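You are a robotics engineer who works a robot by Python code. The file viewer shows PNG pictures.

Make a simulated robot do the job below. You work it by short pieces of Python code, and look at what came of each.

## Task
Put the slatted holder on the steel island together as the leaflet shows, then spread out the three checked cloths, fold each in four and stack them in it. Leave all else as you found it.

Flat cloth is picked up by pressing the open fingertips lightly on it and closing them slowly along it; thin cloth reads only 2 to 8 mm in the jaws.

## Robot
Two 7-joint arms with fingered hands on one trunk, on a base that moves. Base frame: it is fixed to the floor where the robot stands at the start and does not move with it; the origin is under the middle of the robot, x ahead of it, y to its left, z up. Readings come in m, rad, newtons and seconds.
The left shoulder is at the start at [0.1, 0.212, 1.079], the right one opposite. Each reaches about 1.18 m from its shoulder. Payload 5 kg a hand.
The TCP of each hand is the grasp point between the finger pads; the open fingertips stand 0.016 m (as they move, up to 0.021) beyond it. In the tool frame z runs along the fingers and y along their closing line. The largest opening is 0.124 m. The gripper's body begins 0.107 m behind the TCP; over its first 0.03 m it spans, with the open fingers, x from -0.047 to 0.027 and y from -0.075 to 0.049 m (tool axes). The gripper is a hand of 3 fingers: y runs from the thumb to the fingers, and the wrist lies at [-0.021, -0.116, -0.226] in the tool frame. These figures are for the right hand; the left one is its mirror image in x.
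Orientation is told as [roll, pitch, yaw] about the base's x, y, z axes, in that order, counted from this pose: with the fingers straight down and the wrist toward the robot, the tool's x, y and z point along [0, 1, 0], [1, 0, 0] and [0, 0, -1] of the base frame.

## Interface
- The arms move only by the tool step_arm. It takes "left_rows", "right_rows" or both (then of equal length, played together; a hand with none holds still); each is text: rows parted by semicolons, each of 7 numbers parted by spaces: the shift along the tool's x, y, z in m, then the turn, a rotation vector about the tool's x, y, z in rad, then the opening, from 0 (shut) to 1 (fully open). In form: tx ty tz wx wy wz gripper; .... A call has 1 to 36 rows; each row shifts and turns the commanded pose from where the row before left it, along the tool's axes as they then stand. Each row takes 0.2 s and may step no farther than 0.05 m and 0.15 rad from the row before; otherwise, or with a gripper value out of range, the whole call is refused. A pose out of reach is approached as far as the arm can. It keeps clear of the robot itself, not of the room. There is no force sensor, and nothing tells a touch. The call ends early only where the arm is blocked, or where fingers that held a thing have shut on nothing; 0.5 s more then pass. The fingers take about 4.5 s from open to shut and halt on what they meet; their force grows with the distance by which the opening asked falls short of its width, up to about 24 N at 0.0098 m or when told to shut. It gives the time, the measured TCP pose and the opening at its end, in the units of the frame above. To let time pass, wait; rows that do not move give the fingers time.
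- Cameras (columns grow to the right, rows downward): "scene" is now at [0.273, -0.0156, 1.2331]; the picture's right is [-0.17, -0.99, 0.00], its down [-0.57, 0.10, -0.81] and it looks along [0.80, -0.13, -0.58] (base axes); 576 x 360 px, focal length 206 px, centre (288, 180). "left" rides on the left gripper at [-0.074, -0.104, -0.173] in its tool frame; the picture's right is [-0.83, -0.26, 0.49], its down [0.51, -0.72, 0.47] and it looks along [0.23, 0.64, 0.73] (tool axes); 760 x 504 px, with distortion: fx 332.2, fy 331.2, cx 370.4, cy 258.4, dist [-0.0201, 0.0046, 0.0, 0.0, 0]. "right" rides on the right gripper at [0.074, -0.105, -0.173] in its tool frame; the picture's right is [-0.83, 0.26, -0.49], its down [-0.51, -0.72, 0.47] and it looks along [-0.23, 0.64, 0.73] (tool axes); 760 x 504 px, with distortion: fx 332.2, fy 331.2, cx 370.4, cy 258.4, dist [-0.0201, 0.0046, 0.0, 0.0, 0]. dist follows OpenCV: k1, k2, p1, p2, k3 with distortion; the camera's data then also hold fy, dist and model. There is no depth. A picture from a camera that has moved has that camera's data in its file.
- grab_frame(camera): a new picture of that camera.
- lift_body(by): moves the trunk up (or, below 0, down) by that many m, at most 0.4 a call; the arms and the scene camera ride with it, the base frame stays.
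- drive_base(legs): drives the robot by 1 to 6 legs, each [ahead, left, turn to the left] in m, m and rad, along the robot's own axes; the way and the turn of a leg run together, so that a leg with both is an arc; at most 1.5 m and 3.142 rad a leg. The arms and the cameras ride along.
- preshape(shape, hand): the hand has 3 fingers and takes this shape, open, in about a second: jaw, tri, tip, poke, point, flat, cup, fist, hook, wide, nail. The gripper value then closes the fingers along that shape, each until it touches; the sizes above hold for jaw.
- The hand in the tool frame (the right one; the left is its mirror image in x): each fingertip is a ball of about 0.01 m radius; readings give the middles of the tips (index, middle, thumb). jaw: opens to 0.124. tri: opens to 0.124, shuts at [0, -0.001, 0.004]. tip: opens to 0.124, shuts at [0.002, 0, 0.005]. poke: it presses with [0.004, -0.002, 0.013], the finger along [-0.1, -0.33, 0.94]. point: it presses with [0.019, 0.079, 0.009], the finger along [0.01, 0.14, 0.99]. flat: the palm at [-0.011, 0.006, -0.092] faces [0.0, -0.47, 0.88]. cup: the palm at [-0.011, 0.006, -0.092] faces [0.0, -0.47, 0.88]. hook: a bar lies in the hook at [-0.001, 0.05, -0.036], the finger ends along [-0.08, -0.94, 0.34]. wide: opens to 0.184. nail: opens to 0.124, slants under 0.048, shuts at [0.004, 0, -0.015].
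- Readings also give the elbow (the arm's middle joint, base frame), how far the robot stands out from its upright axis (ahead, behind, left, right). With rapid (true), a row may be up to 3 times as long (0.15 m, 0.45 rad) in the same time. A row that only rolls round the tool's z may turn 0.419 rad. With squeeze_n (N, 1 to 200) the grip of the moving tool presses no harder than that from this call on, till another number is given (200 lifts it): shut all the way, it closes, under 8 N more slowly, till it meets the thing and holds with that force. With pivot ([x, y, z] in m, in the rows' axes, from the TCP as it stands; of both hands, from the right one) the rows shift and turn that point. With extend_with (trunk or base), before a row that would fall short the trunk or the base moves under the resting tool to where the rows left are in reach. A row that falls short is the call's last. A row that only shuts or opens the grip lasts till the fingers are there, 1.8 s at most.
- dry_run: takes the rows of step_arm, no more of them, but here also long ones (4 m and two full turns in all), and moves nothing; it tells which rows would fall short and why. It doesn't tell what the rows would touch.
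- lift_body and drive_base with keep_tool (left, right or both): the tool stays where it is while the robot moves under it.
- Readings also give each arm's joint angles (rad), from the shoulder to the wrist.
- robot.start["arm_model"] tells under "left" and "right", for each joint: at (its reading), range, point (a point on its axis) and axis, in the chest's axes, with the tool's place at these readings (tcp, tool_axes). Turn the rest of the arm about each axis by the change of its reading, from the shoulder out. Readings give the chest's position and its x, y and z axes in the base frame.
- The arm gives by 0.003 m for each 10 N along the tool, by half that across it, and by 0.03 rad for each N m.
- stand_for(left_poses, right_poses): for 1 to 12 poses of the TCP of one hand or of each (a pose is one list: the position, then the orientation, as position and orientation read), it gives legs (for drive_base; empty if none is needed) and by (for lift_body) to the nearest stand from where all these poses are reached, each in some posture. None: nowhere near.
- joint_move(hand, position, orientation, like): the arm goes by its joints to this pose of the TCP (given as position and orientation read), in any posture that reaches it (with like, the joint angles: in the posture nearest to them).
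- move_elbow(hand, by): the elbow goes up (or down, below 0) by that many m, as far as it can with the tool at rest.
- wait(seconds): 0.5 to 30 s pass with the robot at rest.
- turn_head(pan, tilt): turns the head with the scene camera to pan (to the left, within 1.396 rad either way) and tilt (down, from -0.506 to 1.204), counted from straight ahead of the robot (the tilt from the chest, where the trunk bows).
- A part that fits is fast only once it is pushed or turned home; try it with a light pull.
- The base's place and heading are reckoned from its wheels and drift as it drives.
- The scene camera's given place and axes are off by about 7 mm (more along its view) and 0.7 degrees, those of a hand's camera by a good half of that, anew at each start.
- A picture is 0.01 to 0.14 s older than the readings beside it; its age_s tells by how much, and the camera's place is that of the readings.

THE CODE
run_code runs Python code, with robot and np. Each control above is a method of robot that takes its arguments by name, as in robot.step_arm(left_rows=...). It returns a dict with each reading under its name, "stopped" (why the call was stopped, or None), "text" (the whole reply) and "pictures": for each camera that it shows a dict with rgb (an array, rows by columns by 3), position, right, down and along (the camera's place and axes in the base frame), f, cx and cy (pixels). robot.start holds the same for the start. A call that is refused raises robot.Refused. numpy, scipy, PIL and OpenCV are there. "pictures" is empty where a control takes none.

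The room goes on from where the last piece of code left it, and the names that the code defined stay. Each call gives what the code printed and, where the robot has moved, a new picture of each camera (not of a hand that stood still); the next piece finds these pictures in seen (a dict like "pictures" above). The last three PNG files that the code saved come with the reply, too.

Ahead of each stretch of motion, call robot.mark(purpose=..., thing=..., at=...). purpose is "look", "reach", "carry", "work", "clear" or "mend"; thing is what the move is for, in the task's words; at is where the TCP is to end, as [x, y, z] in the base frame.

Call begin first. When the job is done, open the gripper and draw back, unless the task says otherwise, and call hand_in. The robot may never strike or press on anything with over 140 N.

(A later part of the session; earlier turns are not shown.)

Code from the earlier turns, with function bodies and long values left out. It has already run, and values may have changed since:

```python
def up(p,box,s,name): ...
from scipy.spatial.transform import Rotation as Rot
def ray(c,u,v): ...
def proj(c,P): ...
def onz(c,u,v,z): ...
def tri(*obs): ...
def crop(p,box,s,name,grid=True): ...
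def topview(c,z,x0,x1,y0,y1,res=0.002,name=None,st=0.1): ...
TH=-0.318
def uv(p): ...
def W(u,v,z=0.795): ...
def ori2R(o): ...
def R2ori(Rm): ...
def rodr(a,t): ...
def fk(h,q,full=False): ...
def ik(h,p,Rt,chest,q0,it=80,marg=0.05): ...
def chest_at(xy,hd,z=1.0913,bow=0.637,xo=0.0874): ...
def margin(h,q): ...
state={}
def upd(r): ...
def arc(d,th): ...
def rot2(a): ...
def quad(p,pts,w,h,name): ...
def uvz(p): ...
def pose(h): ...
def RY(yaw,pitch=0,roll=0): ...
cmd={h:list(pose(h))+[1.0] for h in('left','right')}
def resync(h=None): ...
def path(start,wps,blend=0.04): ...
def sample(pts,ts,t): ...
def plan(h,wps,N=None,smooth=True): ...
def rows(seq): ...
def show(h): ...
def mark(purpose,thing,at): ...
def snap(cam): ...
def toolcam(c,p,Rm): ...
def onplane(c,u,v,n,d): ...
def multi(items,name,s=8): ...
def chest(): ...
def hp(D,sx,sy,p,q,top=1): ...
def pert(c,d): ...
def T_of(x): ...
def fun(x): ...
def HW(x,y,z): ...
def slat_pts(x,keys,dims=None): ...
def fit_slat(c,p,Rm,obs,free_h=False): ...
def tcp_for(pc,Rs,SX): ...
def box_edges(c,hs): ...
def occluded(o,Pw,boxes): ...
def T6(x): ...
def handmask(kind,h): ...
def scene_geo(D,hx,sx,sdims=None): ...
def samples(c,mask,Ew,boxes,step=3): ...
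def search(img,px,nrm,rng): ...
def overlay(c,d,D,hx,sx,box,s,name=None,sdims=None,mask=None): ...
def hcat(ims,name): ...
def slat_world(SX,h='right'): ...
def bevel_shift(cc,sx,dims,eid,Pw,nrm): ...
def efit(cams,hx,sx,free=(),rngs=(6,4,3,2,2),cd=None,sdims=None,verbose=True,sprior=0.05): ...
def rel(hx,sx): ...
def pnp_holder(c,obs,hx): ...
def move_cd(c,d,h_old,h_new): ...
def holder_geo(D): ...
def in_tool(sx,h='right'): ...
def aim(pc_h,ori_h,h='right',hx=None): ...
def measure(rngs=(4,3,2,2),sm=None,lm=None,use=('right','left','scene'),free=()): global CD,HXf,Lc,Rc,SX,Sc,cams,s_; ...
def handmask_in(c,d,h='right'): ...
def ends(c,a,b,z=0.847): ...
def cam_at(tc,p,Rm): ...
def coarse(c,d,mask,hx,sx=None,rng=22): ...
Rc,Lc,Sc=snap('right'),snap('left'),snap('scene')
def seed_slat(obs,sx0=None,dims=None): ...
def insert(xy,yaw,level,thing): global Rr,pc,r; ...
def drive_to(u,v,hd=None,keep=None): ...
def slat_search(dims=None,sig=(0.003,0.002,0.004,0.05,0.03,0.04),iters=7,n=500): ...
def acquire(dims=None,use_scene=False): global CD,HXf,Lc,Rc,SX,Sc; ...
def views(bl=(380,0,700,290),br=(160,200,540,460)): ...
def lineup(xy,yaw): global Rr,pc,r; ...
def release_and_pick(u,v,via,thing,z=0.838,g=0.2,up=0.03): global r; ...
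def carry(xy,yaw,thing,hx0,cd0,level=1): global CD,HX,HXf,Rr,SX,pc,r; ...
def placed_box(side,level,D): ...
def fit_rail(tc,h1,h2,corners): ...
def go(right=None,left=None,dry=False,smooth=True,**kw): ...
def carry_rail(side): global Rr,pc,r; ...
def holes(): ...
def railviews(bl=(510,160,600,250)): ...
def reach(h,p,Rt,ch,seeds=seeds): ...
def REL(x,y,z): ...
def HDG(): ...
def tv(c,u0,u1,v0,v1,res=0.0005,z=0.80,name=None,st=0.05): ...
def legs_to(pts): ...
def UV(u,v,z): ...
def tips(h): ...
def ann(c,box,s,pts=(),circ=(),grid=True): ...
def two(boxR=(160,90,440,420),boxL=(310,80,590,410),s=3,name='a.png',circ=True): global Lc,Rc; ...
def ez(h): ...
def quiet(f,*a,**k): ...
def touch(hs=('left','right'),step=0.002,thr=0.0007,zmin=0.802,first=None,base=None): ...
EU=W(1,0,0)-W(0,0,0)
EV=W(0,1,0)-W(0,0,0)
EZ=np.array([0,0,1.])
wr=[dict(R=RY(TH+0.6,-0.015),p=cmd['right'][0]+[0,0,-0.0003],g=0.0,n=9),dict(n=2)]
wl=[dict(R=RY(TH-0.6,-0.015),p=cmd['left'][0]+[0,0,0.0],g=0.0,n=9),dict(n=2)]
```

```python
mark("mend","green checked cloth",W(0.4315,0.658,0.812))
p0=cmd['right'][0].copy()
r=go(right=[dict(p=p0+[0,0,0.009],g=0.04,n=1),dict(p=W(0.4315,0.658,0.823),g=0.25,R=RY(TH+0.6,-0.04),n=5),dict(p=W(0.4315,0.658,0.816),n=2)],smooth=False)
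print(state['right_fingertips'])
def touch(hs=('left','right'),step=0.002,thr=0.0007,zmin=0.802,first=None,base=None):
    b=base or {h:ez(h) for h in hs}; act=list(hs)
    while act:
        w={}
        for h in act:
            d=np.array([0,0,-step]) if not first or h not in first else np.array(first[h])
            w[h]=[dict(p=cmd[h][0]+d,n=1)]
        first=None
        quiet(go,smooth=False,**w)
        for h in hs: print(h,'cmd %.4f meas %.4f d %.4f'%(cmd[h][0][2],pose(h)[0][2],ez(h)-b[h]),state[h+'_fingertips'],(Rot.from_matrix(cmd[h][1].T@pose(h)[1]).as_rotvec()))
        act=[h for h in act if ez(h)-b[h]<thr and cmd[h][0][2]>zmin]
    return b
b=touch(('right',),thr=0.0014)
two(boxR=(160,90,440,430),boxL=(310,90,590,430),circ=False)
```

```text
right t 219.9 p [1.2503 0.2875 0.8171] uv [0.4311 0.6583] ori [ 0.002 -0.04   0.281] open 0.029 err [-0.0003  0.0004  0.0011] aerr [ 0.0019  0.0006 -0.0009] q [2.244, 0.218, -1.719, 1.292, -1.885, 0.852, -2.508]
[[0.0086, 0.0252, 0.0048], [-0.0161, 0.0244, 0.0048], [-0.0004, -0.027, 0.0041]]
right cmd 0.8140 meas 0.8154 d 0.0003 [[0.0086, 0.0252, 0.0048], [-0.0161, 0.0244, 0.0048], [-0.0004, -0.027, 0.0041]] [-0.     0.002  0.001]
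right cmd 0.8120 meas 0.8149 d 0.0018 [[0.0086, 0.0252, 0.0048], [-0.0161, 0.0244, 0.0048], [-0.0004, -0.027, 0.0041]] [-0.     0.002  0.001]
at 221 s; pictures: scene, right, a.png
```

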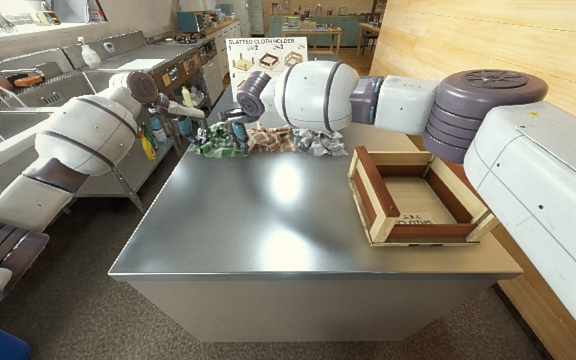

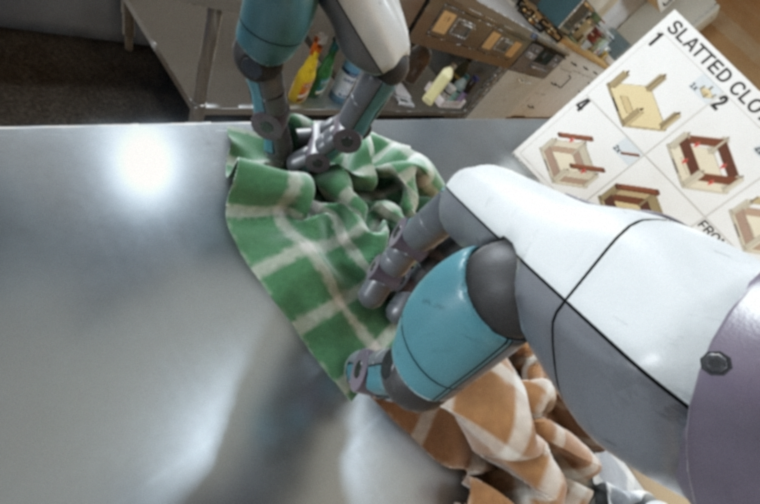

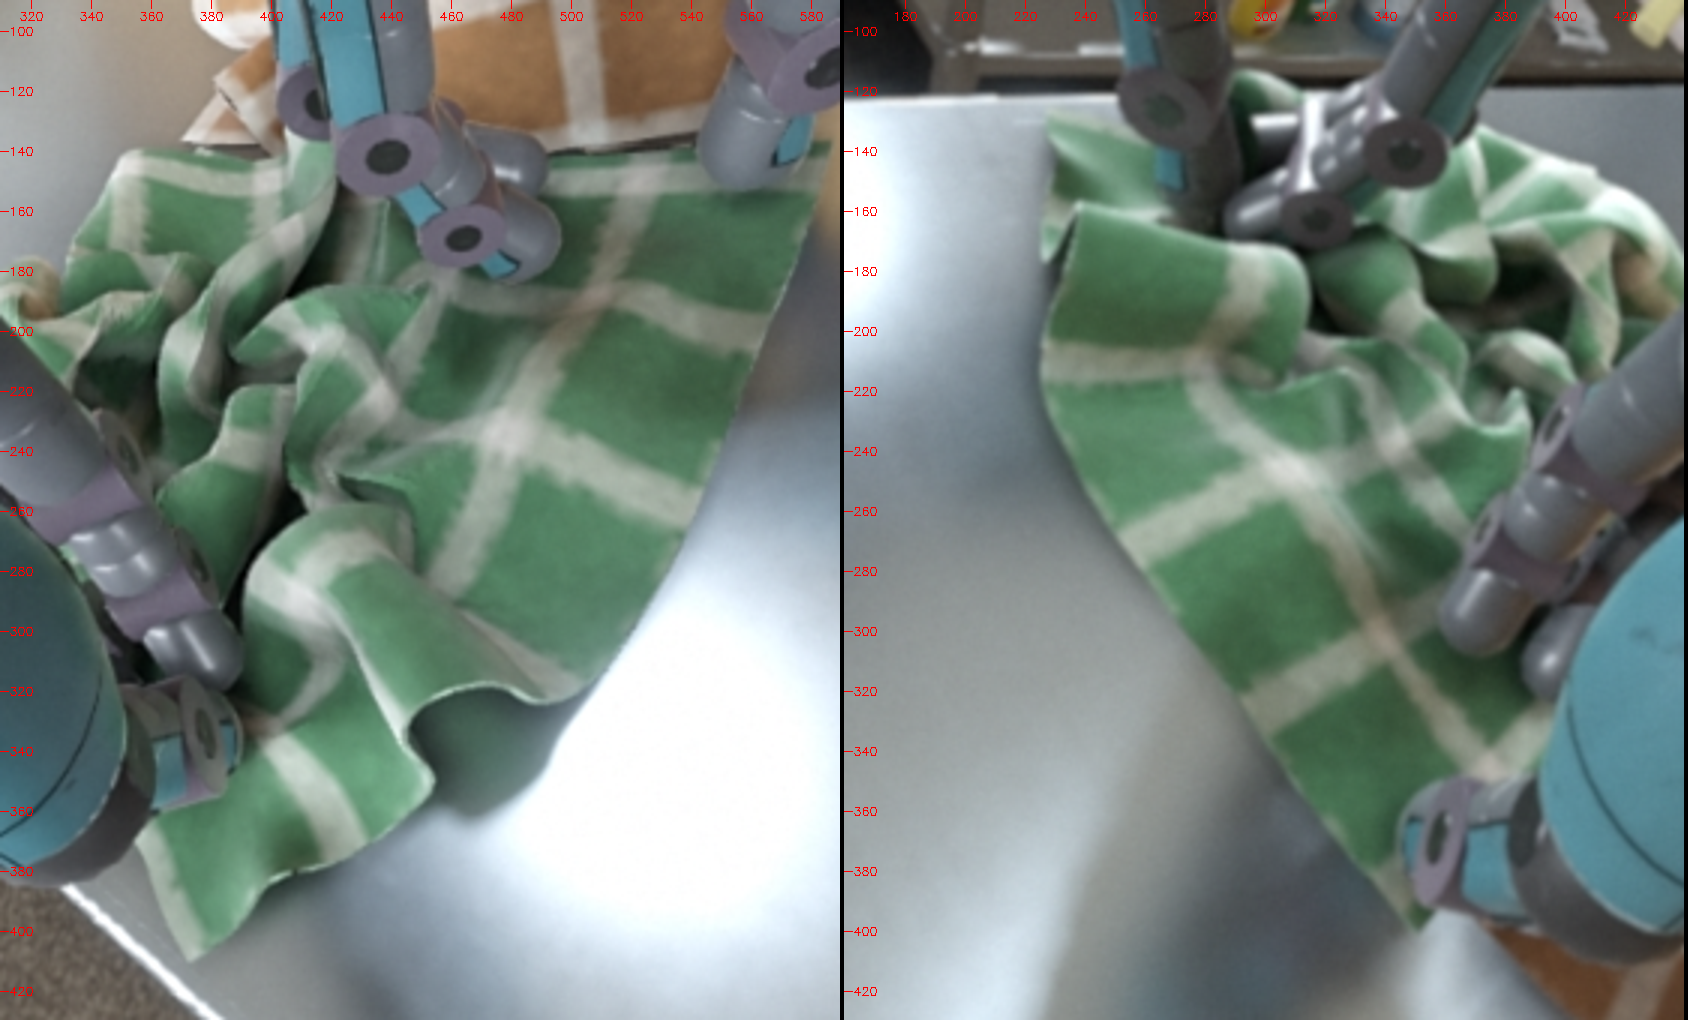

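```python
r=go(right=[dict(g=0.10,n=5)],smooth=False)
print(state['right_fingertips'])
A1=ann(snap('left'),(440,90,620,230),5)
r=go(right=[dict(g=0.0,n=4),dict(n=1)],smooth=False)
print(state['right_fingertips'])
A2=ann(snap('left'),(440,90,620,230),5)
hcat([A1,A2],'a.png')
```

```text
right t 222.7 p [1.2504 0.2871 0.8134] uv [0.4313 0.6579] ori [ 0.002 -0.04   0.281] open 0.0131 err [-0.0002  0.      0.0014] aerr [ 0.0019  0.0006 -0.0009] q [2.239, 0.216, -1.721, 1.29, -1.887, 0.848, -2.508]
[[0.0081, 0.0136, 0.0038], [-0.016, 0.017, 0.0039], [0.001, -0.0118, 0.0018]]
right t 224.7 p [1.2506 0.2873 0.8136] uv [0.4314 0.6582] ori [ 0.002 -0.04   0.281] open 0.0 err [-0.      0.0002  0.0016] aerr [ 0.0019  0.0006 -0.0009] q [2.239, 0.216, -1.721, 1.29, -1.888, 0.848, -2.508]
[[0.009, 0.0103, 0.0066], [-0.0159, 0.0056, 0.0053], [-0.0008, -0.0062, 0.0031]]
at 225 s; pictures: scene, right, a.png
```

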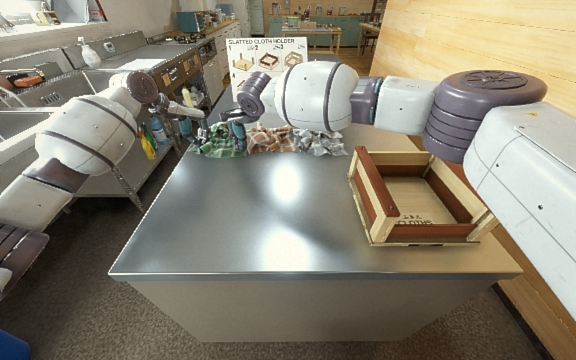

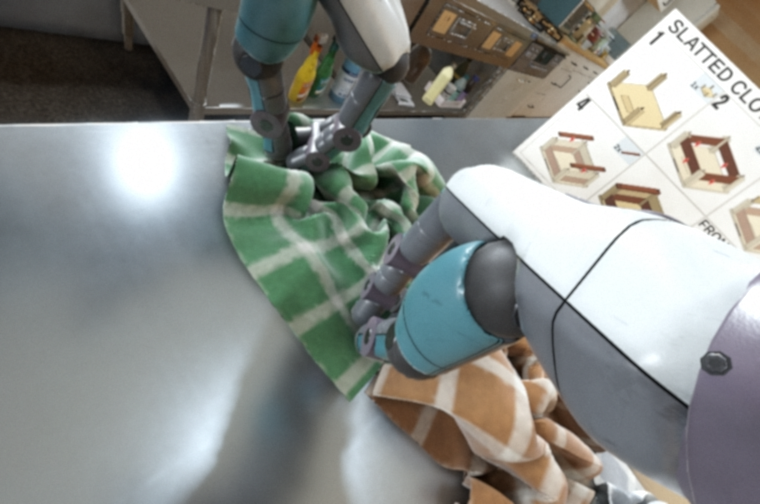

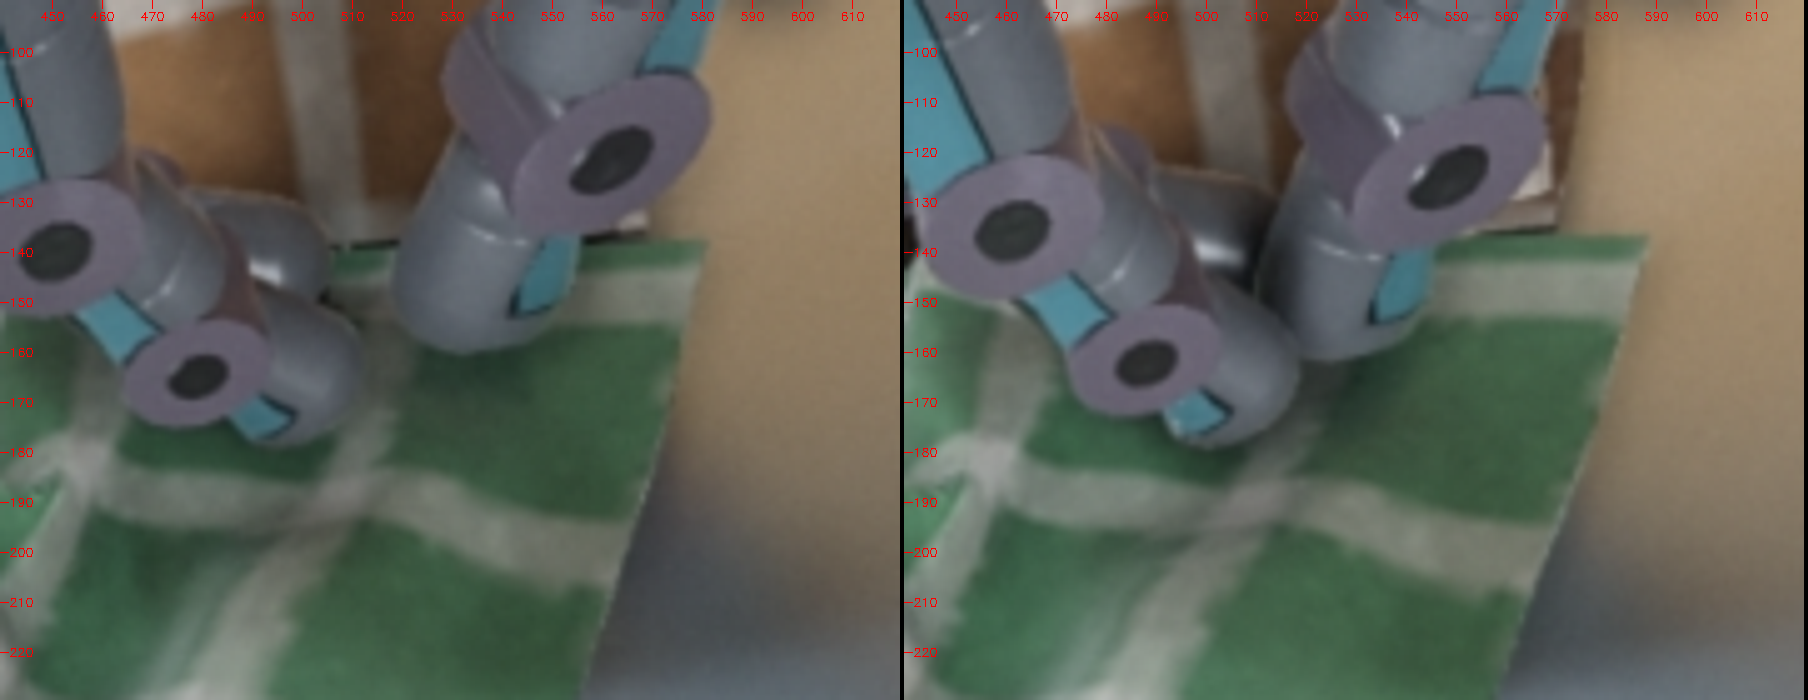

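```python
yw=0.72; dv=np.array([np.cos(yw),np.sin(yw)]); th=np.array([0.410,0.644]); c_=th+0.042*dv
mark("mend","green checked cloth",W(*c_,0.814))
p0=cmd['right'][0].copy()
r=go(right=[dict(p=p0+[0,0,0.010],g=0.02,n=1),dict(p=W(*c_,0.824),g=0.5,R=RY(TH+yw,-0.03),n=9),dict(p=W(*c_,0.817),n=2)],smooth=False)
print(state['right_fingertips'])
b=touch(('right',),step=0.0015,thr=0.0007)
A1=ann(snap('left'),(400,90,620,250),4)
r=go(right=[dict(g=0.36,n=8)],smooth=False)
print(state['right_fingertips'])
A2=ann(snap('left'),(400,90,620,250),4)
hcat([A1,A2],'a.png')
```

```text
right t 227.6 p [1.2635 0.2971 0.8179] uv [0.4406 0.6715] ori [ 0.004 -0.036  0.403] open 0.0594 err [-0.001   0.0001  0.0009] aerr [ 0.006  -0.004   0.0011] q [2.218, 0.185, -1.681, 1.201, -1.766, 0.829, -2.745]
[[0.0086, 0.0395, 0.0051], [-0.0164, 0.0408, 0.0044], [-0.0006, -0.042, 0.0043]]
right cmd 0.8155 meas 0.8170 d 0.0006 [[0.009, 0.0407, 0.0055], [-0.0164, 0.0408, 0.0044], [-0.0006, -0.042, 0.0043]] [-0.006  0.004 -0.001]
right cmd 0.8140 meas 0.8158 d 0.0009 [[0.009, 0.0407, 0.0055], [-0.0164, 0.0408, 0.0044], [-0.0006, -0.042, 0.0043]] [-0.006  0.004 -0.001]
right t 231.4 p [1.2641 0.2975 0.8155] uv [0.4411 0.6721] ori [ 0.004 -0.036  0.403] open 0.043 err [-0.0004  0.0005  0.0015] aerr [ 0.006  -0.004   0.0011] q [2.217, 0.183, -1.681, 1.199, -1.768, 0.826, -2.745]
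[[0.0084, 0.0292, 0.0044], [-0.015, 0.0306, 0.0037], [0.0002, -0.0306, 0.0027]]
at 232 s; pictures: scene, right, a.png
```

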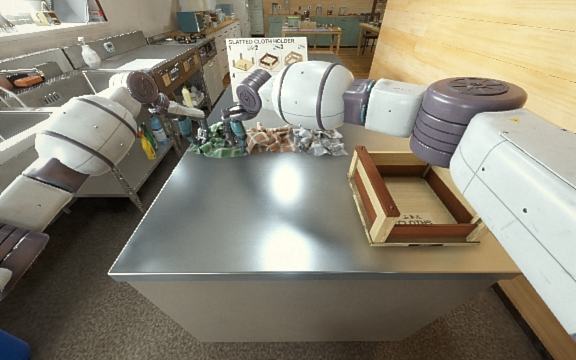

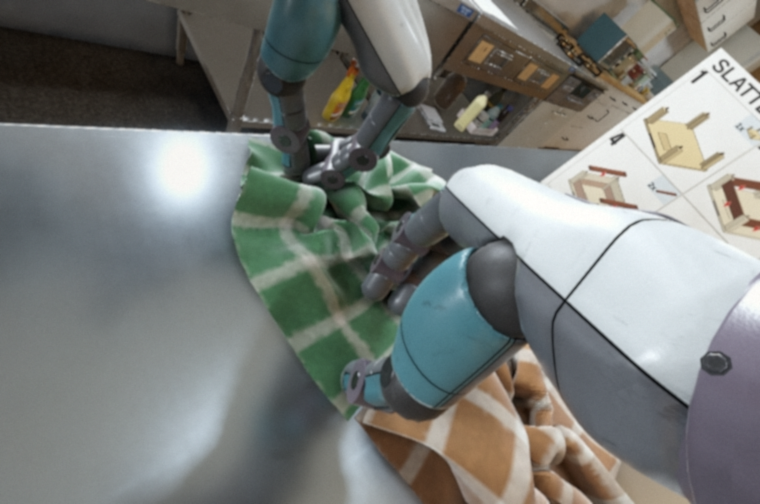

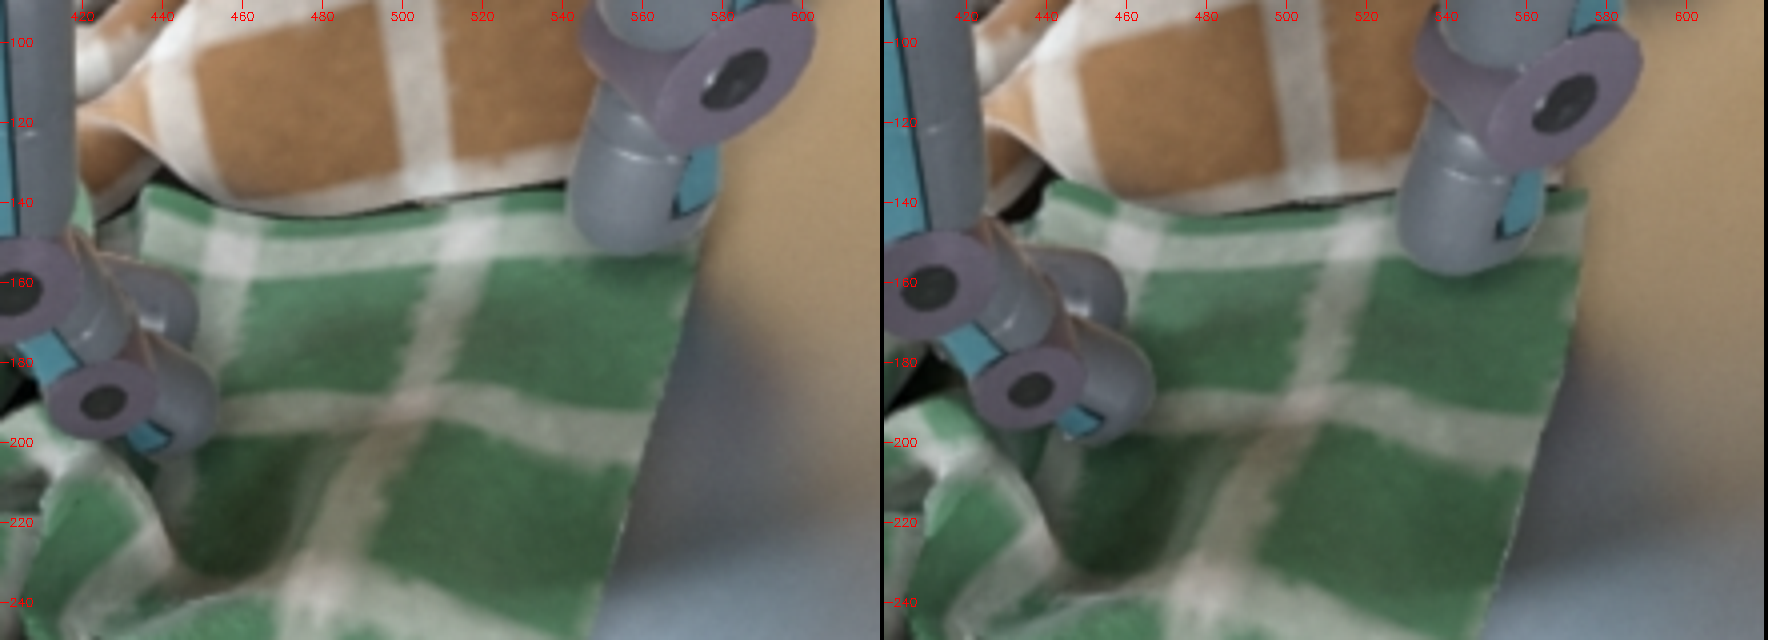

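```python
for i in range(2):
    quiet(go,right=[dict(p=cmd['right'][0]-0.0018*EZ,n=1)],smooth=False); h='right'
    print(h,'cmd %.4f meas %.4f'%(cmd[h][0][2],pose(h)[0][2]),state[h+'_fingertips'],(Rot.from_matrix(cmd[h][1].T@pose(h)[1]).as_rotvec()))
A1=ann(snap('left'),(400,90,620,250),4)
r=go(right=[dict(g=0.24,n=6)],smooth=False)
print(state['right_fingertips'])
A2=ann(snap('left'),(400,90,620,250),4)
hcat([A1,A2],'a.png')
```

```text
right cmd 0.8122 meas 0.8151 [[0.0081, 0.0321, 0.0049], [-0.015, 0.0321, 0.0044], [0.0002, -0.0326, 0.0027]] [-0.005  0.003 -0.001]
right cmd 0.8104 meas 0.8154 [[0.0081, 0.0321, 0.0049], [-0.015, 0.0321, 0.0044], [0.0002, -0.0332, 0.0038]] [ 0.002  0.002 -0.001]
right t 234.8 p [1.264  0.2977 0.8136] uv [0.4409 0.6723] ori [ 0.002 -0.031  0.403] open 0.0283 err [-0.0005  0.0007  0.0032] aerr [ 0.0022 -0.0001  0.0011] q [2.213, 0.18, -1.681, 1.192, -1.765, 0.829, -2.751]
[[0.0084, 0.0218, 0.0043], [-0.0149, 0.0234, 0.0044], [0.0008, -0.0199, 0.0017]]
at 235 s; pictures: scene, right, a.png
```

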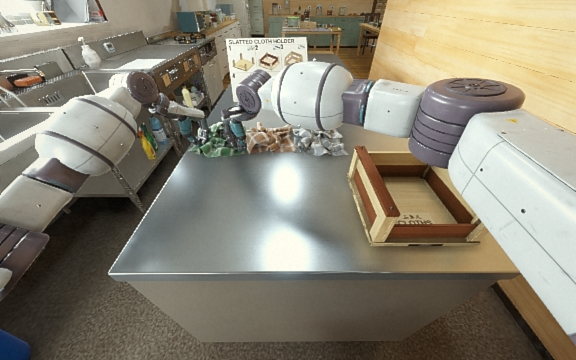

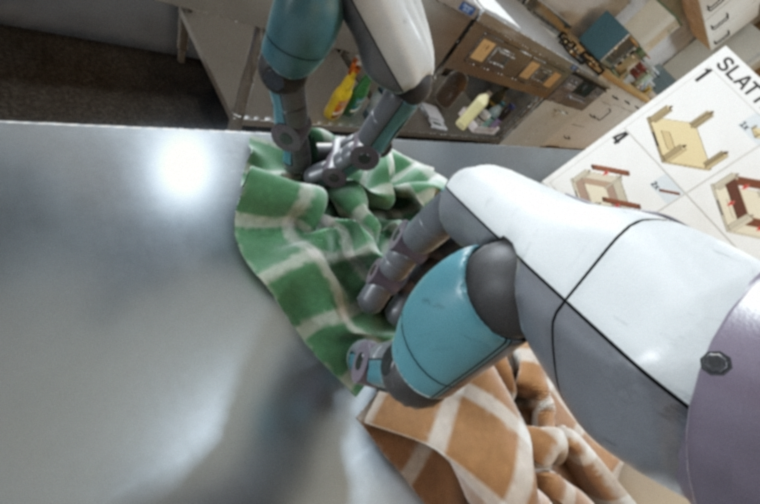

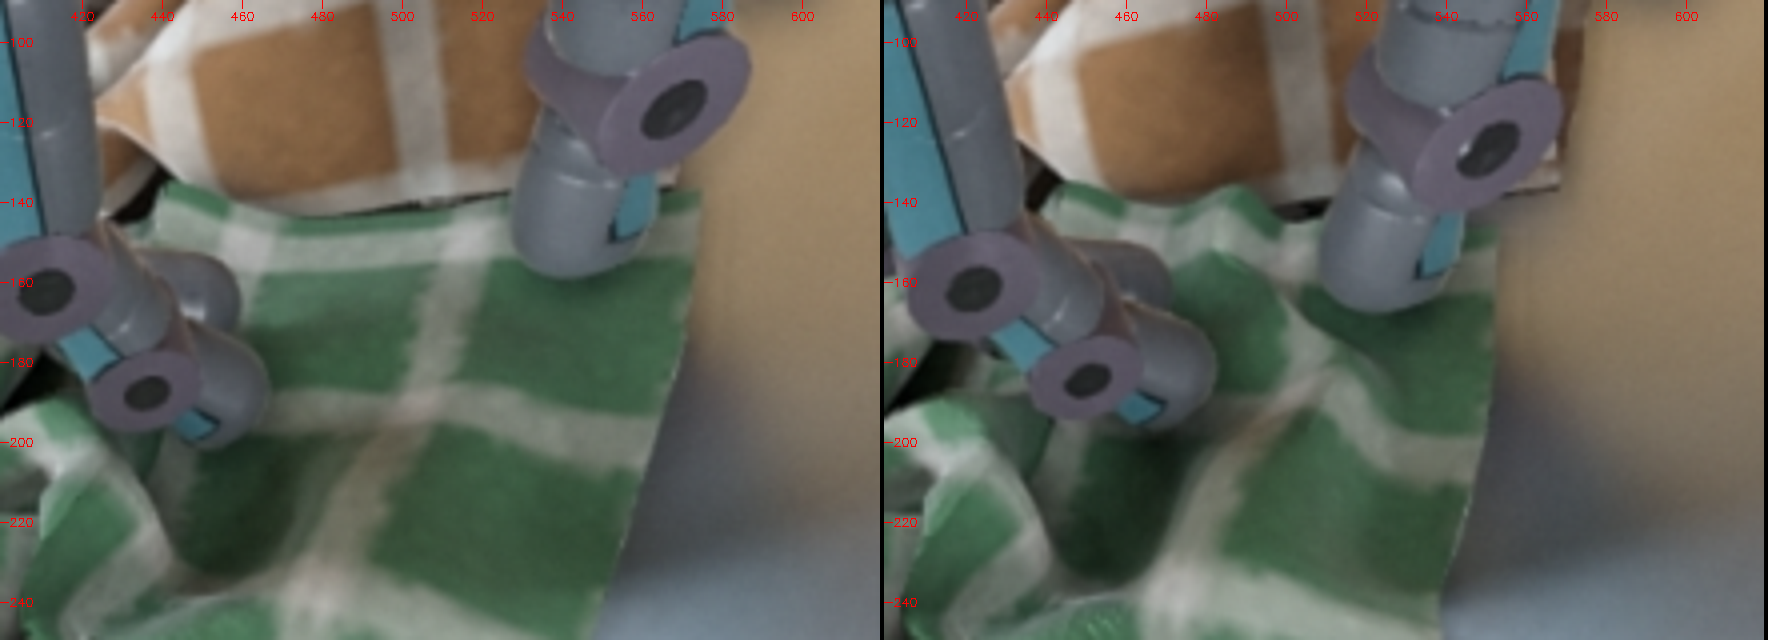

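```python
r=go(right=[dict(p=cmd['right'][0]-0.0006*EZ,g=0.0,n=9),dict(n=1)],smooth=False)
print(state['right_fingertips'])
A1=ann(snap('left'),(400,90,620,250),4)
mark("work","green checked cloth",W(0.07,0.58,0.82))
r=go(right=[dict(p=cmd['right'][0]+0.045*EZ,v=0.012)],left=[dict(p=cmd['left'][0]+0.04*EZ,v=0.012)])
print(state['right_fingertips'],state['left_fingertips'])
A2=ann(snap('left'),(400,90,620,250),4)
hcat([A1,A2],'a.png')
two(boxR=(160,90,440,430),boxL=(310,90,590,430),circ=False,name='b.png')
```

```text
right t 237.3 p [1.264  0.2974 0.812 ] uv [0.441 0.672] ori [ 0.003 -0.033  0.403] open 0.0042 err [-0.0005  0.0004  0.0022] aerr [ 0.0039 -0.0016  0.0011] q [2.211, 0.182, -1.682, 1.196, -1.768, 0.824, -2.747]
[[0.0086, 0.0089, 0.0036], [-0.0152, 0.0057, 0.0014], [-0.0009, -0.0023, -0.0004]]
right t 239.5 p [1.2641 0.2968 0.8554] uv [0.4413 0.6714] ori [ 0.002 -0.033  0.403] open 0.0006 err [-0.0004 -0.0002  0.0006] aerr [ 0.003  -0.002   0.0011] q [2.255, 0.187, -1.655, 1.203, -1.733, 0.873, -2.761]
left t 239.5 p [1.3251 0.4328 0.8582] uv [0.4567 0.8197] ori [ 0.    -0.019 -0.92 ] open 0.0039 err [-0.001   0.0011  0.0012] aerr [-0.0032 -0.0024 -0.002 ] q [1.693, 0.707, -0.614, 1.306, 1.189, -1.356, -0.297]
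[[0.0089, 0.0084, 0.0061], [-0.0156, 0.0082, 0.0053], [-0.0007, -0.0108, 0.0015]] [[-0.0092, 0.0129, 0.0053], [0.0161, 0.0072, 0.0029], [-0.0012, -0.0056, 0.0014]]
at 240 s; pictures: scene, right, left, a.png, b.png
```

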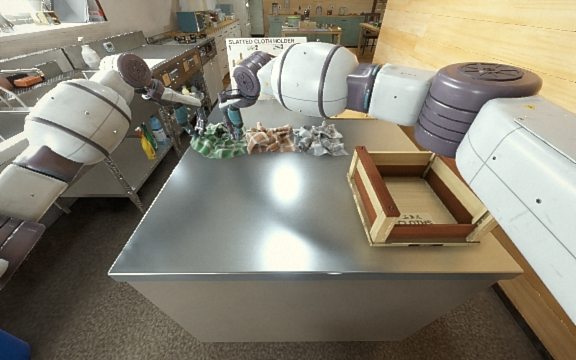

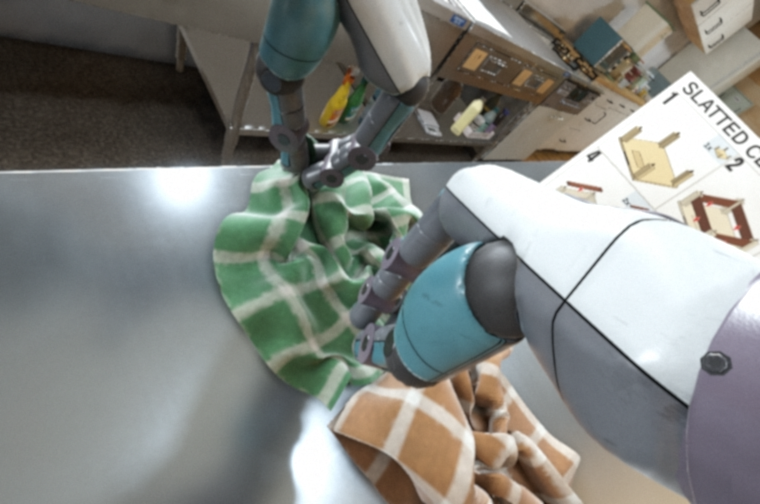

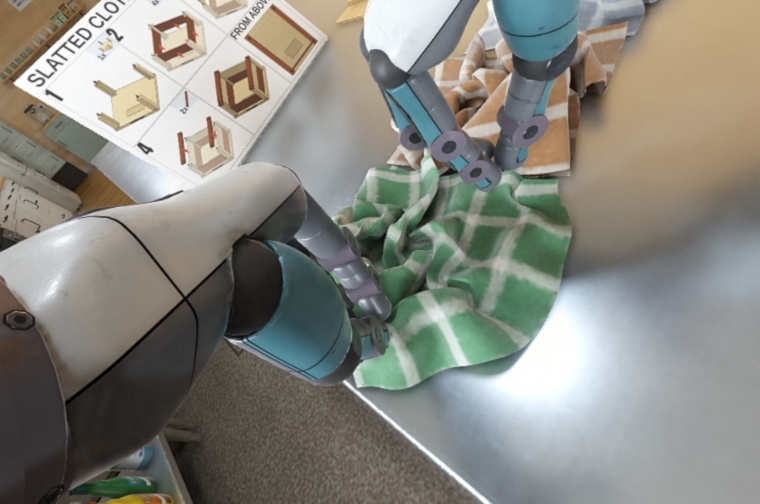

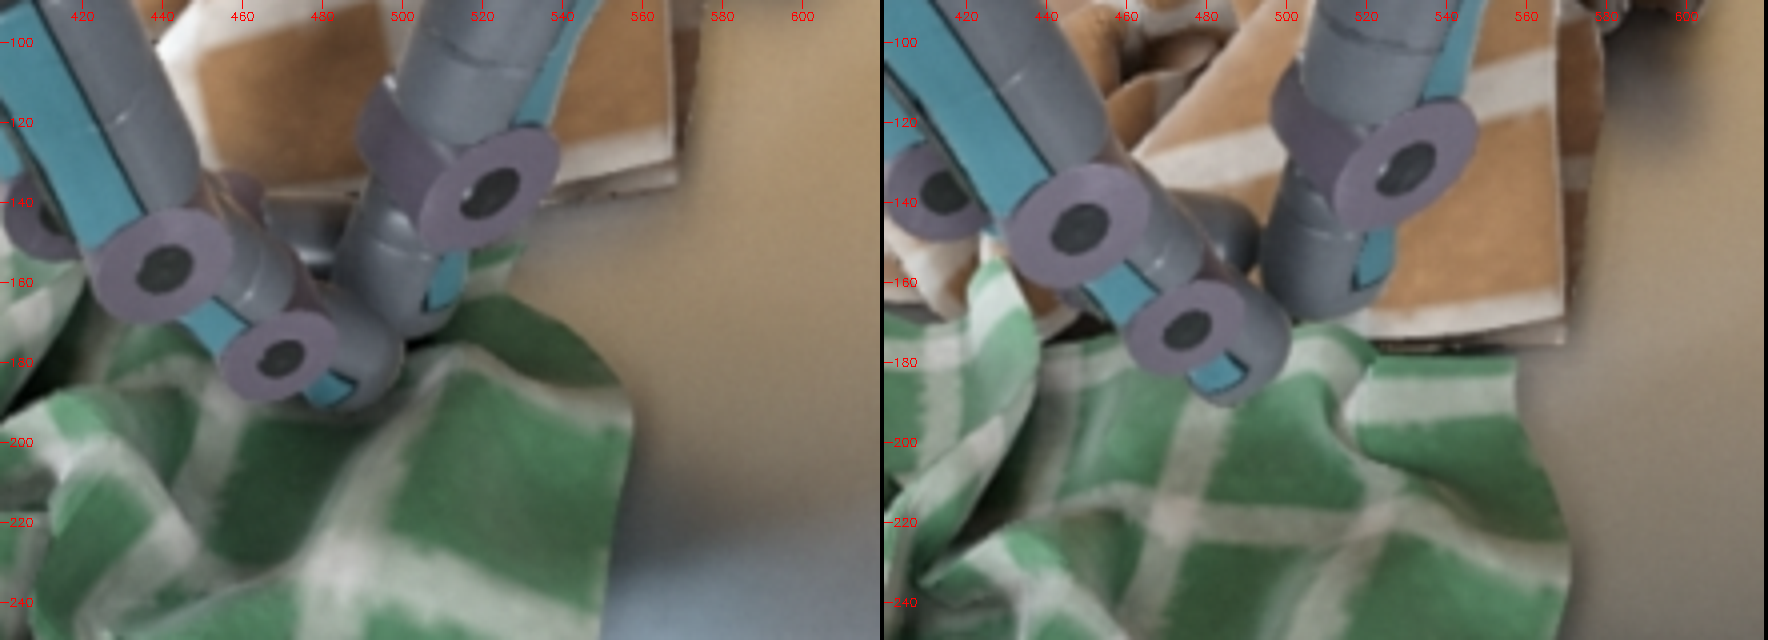

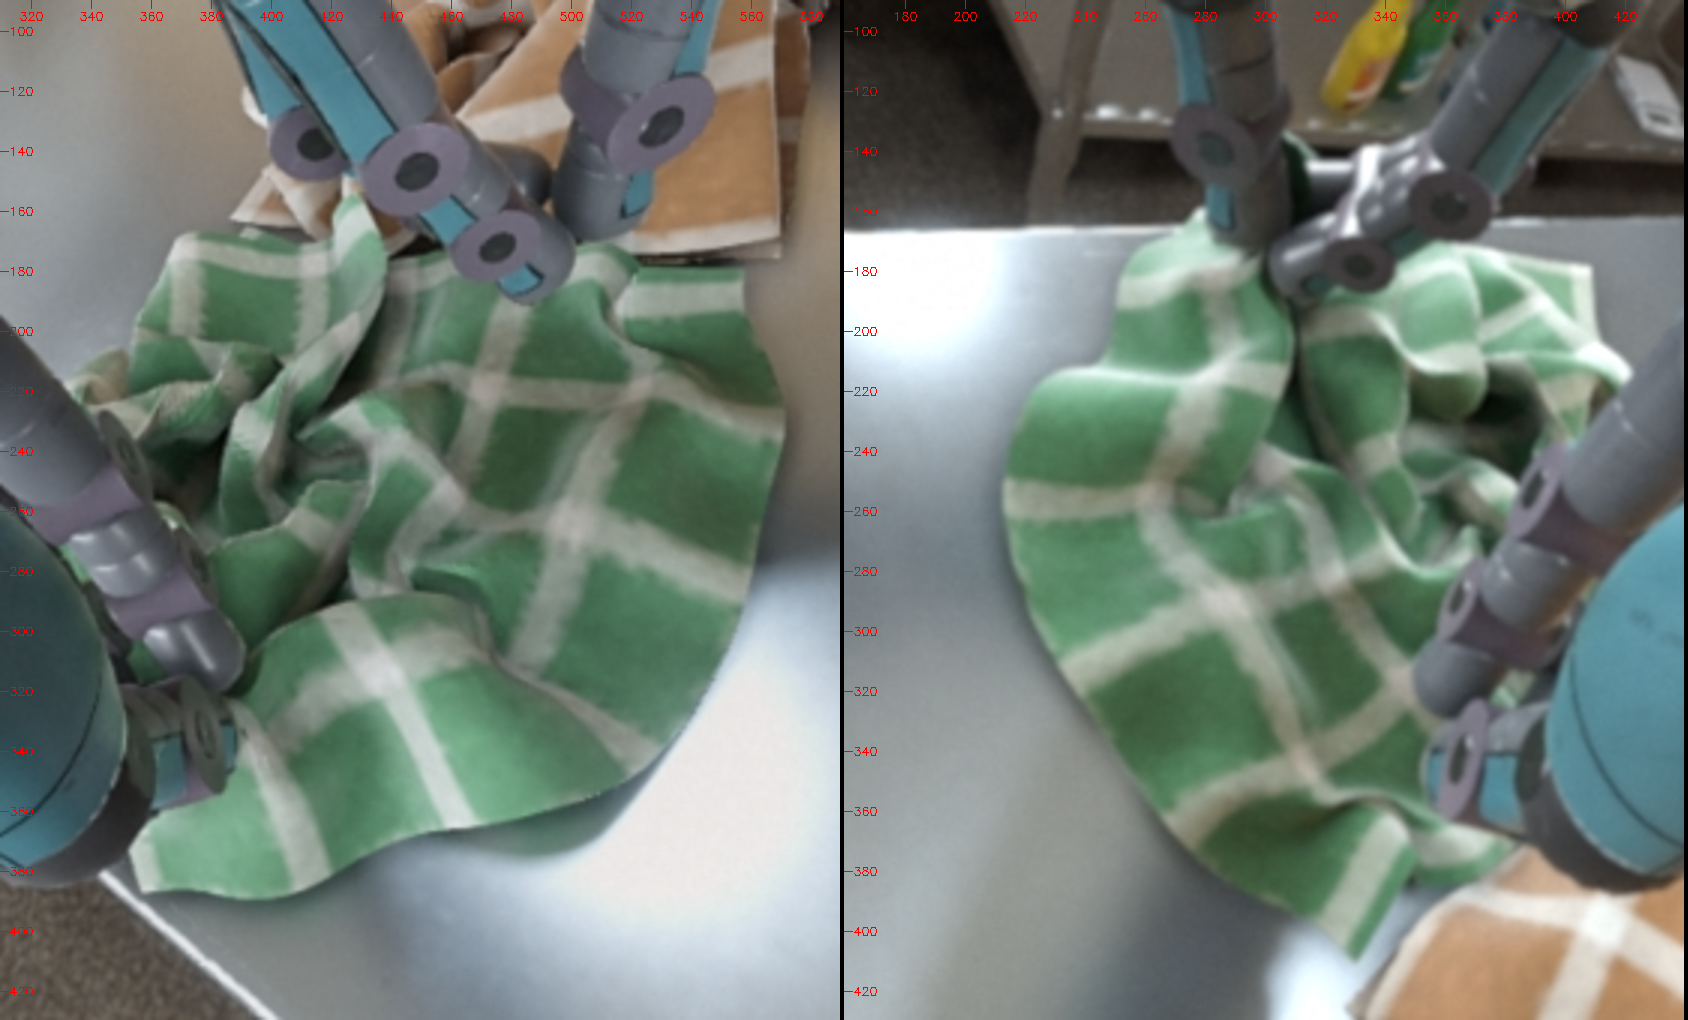

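```python
P,e=tri((Rc,330,409),(Lc,557,179)); print(uvz(P),e,uvz(onz(Rc,330,409,0.797)))
cr=uv(onz(Rc,330,409,0.797))
yw=0.65; dv=np.array([np.cos(yw),np.sin(yw)]); th=cr+[0.009,0.010]; c_=th+0.036*dv; print(c_)
mark("mend","green checked cloth",W(*c_,0.812))
r=go(right=[dict(p=W(*c_,0.83),g=0.41,R=RY(TH+yw,0.035),n=8),dict(p=W(*c_,0.817),n=2),dict(p=W(*c_,0.8115),n=2)],smooth=False)
h='right'; print(h,'cmd %.4f meas %.4f'%(cmd[h][0][2],pose(h)[0][2]),state[h+'_fingertips'],(Rot.from_matrix(cmd[h][1].T@pose(h)[1]).as_rotvec()))
A1=ann(snap('left'),(400,110,620,270),4)
r=go(right=[dict(g=0.22,p=W(*c_,0.8105),n=8)],smooth=False)
print(state['right_fingertips'])
A2=ann(snap('left'),(400,110,620,270),4)
hcat([A1,A2],'a.png')
```

```text
[0.4208 0.6385 0.795 ] [0.0013, 0.0013] [0.4185 0.6387 0.797 ]
[0.4561 0.6705]
right t 242.6 p [1.2774 0.2915 0.8143] uv [0.4556 0.6706] ori [0.002 0.026 0.337] open 0.048 err [-0.0005  0.0002  0.0028] aerr [ 0.0048 -0.0078  0.0049] q [2.218, 0.129, -1.677, 1.096, -1.737, 0.897, -2.749]
right cmd 0.8115 meas 0.8143 [[0.0093, 0.034, 0.0045], [-0.0149, 0.0337, 0.0055], [-0.0005, -0.0362, 0.0042]] [-0.009   0.0018 -0.005 ]
right t 244.9 p [1.2774 0.2919 0.8135] uv [0.4555 0.6709] ori [0.004 0.028 0.337] open 0.0239 err [-0.0005  0.0006  0.003 ] aerr [ 0.0061 -0.0053  0.0049] q [2.218, 0.129, -1.677, 1.094, -1.735, 0.897, -2.751]
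[[0.0076, 0.0204, 0.0039], [-0.0146, 0.0206, 0.0034], [0.0013, -0.0187, 0.0027]]
at 245 s; pictures: scene, right, a.png
```

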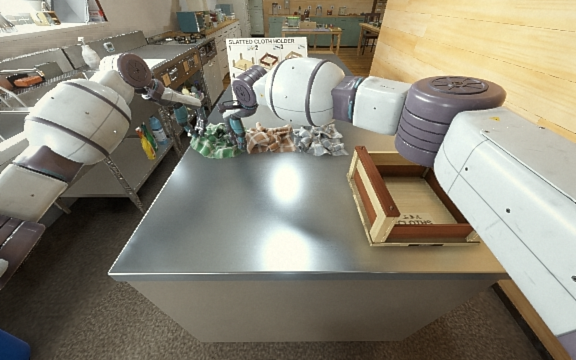

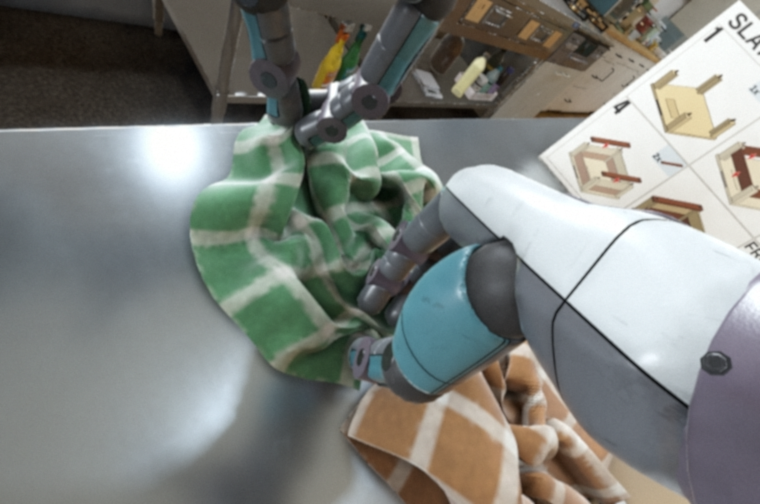

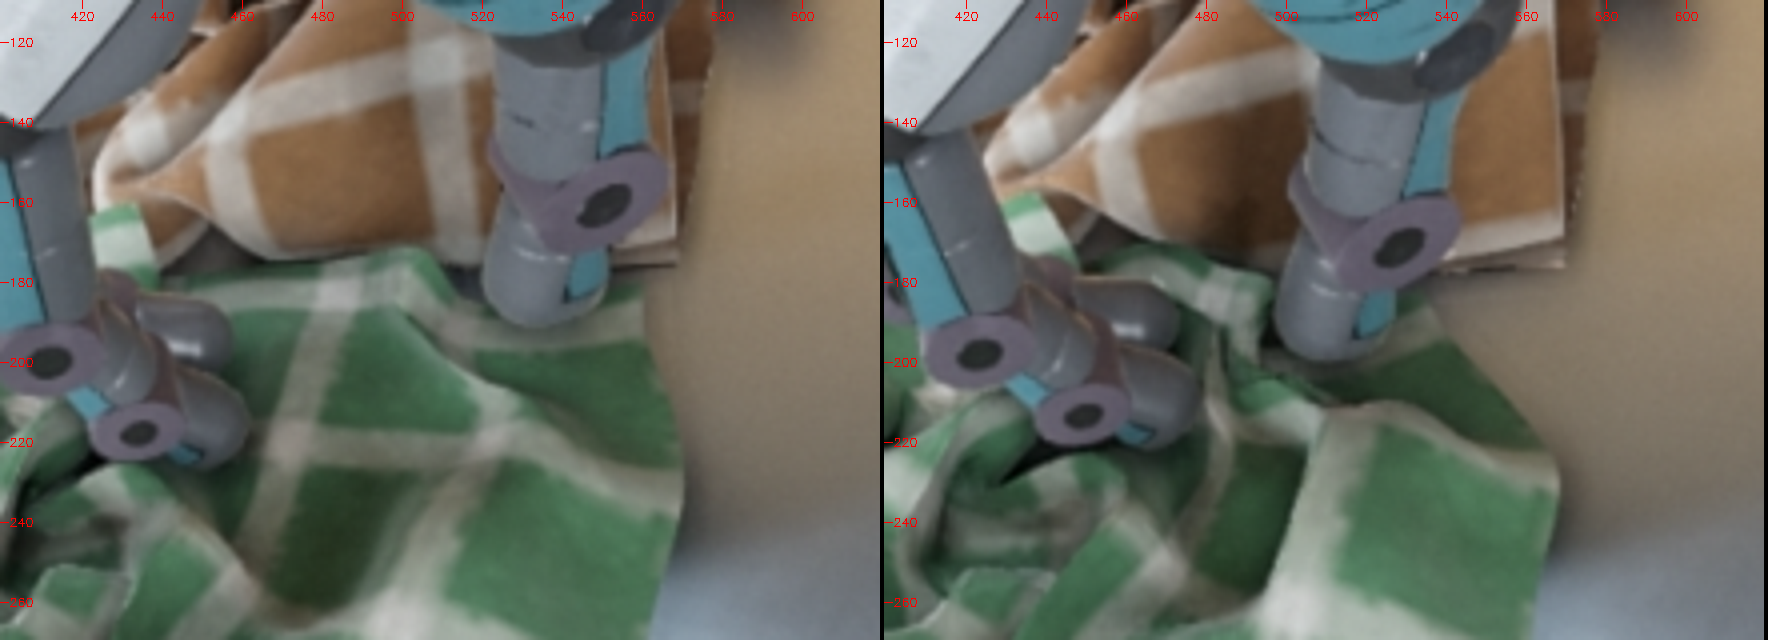

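```python
r=go(right=[dict(p=W(*c_,0.8085),g=0.0,n=8),dict(n=1)],smooth=False)
print(state['right_fingertips'])
A1=ann(snap('left'),(400,110,620,270),4)
r=go(right=[dict(p=cmd['right'][0]+0.012*EZ,v=0.006),dict(p=cmd['right'][0]+0.045*EZ,v=0.012)])
print(state['right_fingertips'],state['left_fingertips'])
A2=ann(snap('left'),(400,110,620,270),4)
hcat([A1,A2],'a.png')
```

```text
right t 247.4 p [1.2769 0.2917 0.8128] uv [0.455  0.6706] ori [0.004 0.028 0.337] open 0.007 err [-0.001   0.0004  0.0043] aerr [ 0.0061 -0.0053  0.0049] q [2.217, 0.129, -1.677, 1.094, -1.735, 0.897, -2.749]
[[0.0093, 0.0113, 0.0043], [-0.0145, 0.0108, 0.0026], [0.0003, -0.0052, 0.0011]]
right t 248.9 p [1.2774 0.2913 0.8542] uv [0.4556 0.6704] ori [0.003 0.032 0.337] open 0.0055 err [-0.0005  0.      0.0007] aerr [ 0.0038 -0.0018  0.0049] q [2.258, 0.131, -1.653, 1.096, -1.705, 0.946, -2.763]
[[0.0084, 0.0099, 0.0032], [-0.0154, 0.0088, 0.0032], [-0.0004, -0.0018, -0.0006]] [[-0.0092, 0.0129, 0.0053], [0.0161, 0.0072, 0.0029], [-0.0012, -0.0056, 0.0014]]
at 249 s; pictures: scene, right, a.png
```

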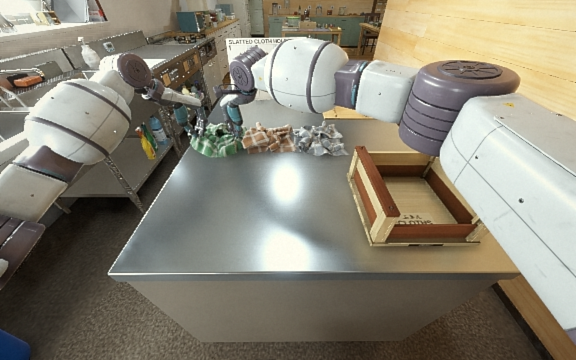

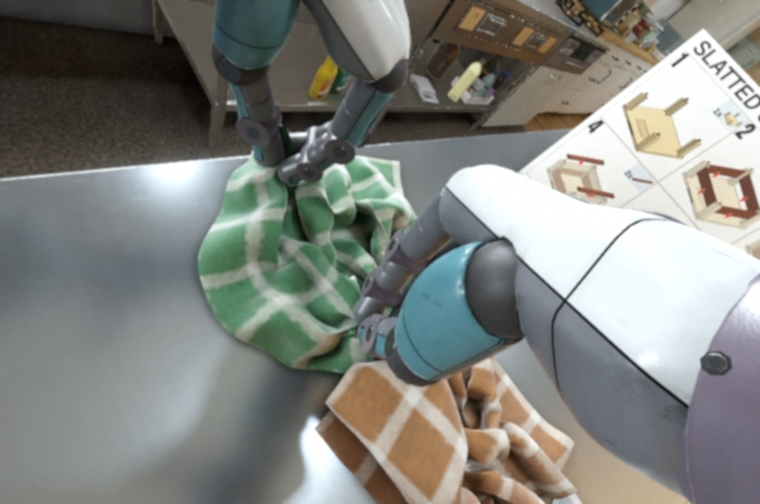

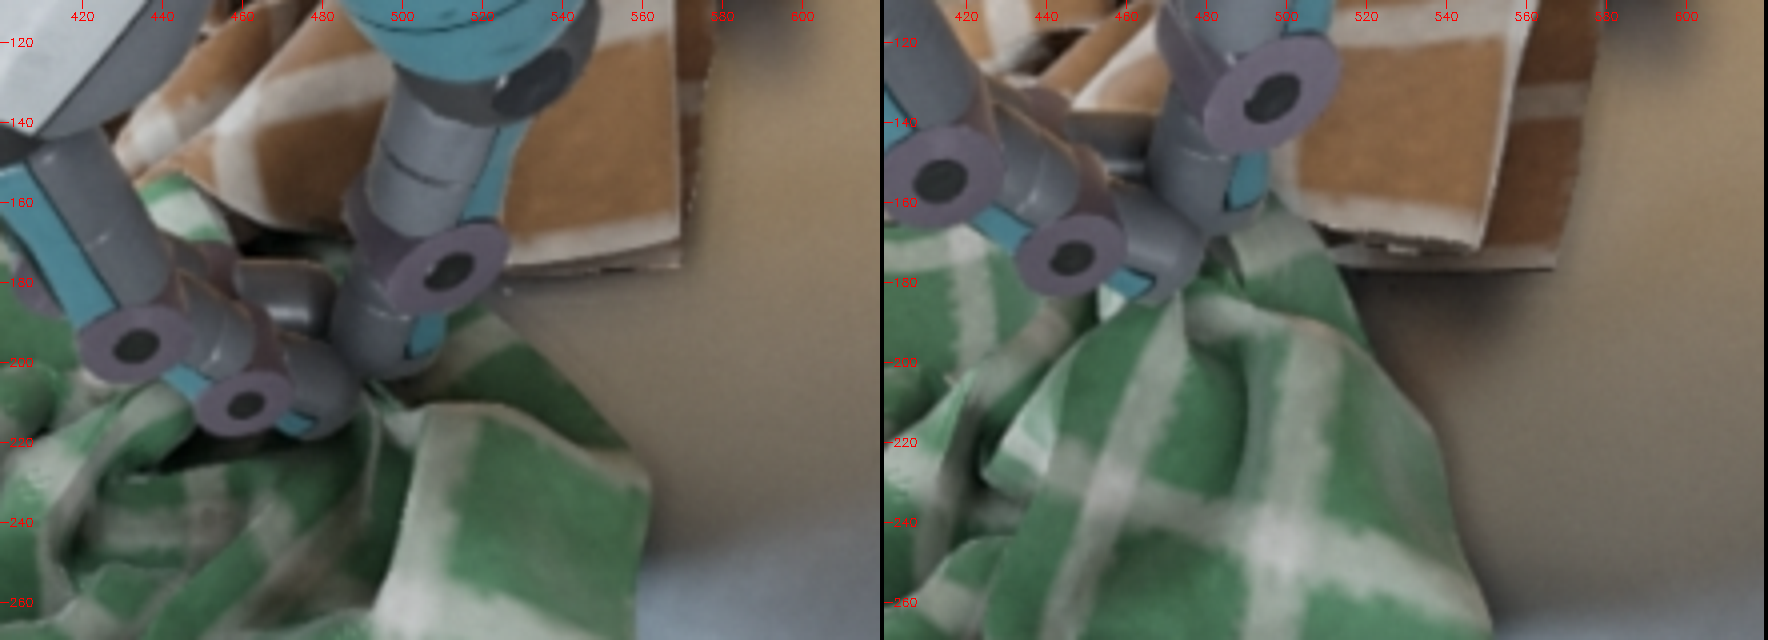

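```python
def both(pts,yaw=None,pitch=None,g=None,v=0.03,dz=0.004,**kw):
    """pts: list of (u,vc,z,sep[,dict]) for the two hands; left is dz higher in reading"""
    wr=[];wl=[]
    for i,p in enumerate(pts):
        u,vc,z,sep=p[:4]; ex=dict(p[4]) if len(p)>4 else {}
        yw=ex.pop('yaw',None); pt=ex.pop('pitch',0.0)
        a=dict(p=W(u,vc-sep/2,z),v=v); b=dict(p=W(u,vc+sep/2,z+dz),v=v)
        if yw is not None: a['R']=RY(TH+yw,pt); b['R']=RY(TH-yw,pt)
        a.update(ex); b.update(ex); wr.append(a); wl.append(b)
    return go(right=wr,left=wl,**kw)
mark("work","green checked cloth",W(0.07,0.58,0.82))
r=both([(0.44,0.748,0.90,0.165),(0.42,0.745,0.97,0.19)],v=0.02)
```

```text
right t 251.0 p [1.2372 0.283  0.9701] uv [0.4201 0.6499] ori [0.003 0.033 0.337] open 0.0054 err [ 0.     -0.0001  0.0001] aerr [ 0.0035 -0.0009  0.0049] q [2.396, 0.211, -1.609, 1.239, -1.637, 1.063, -2.714]
left t 251.0 p [1.2964 0.4646 0.975 ] uv [0.4195 0.8409] ori [-0.003 -0.014 -0.918] open 0.0039 err [-0.0002  0.001   0.001 ] aerr [-0.001  0.003 -0.   ] q [1.81, 0.766, -0.585, 1.381, 1.253, -1.52, -0.23]
at 251 s; pictures: scene, right, left
```

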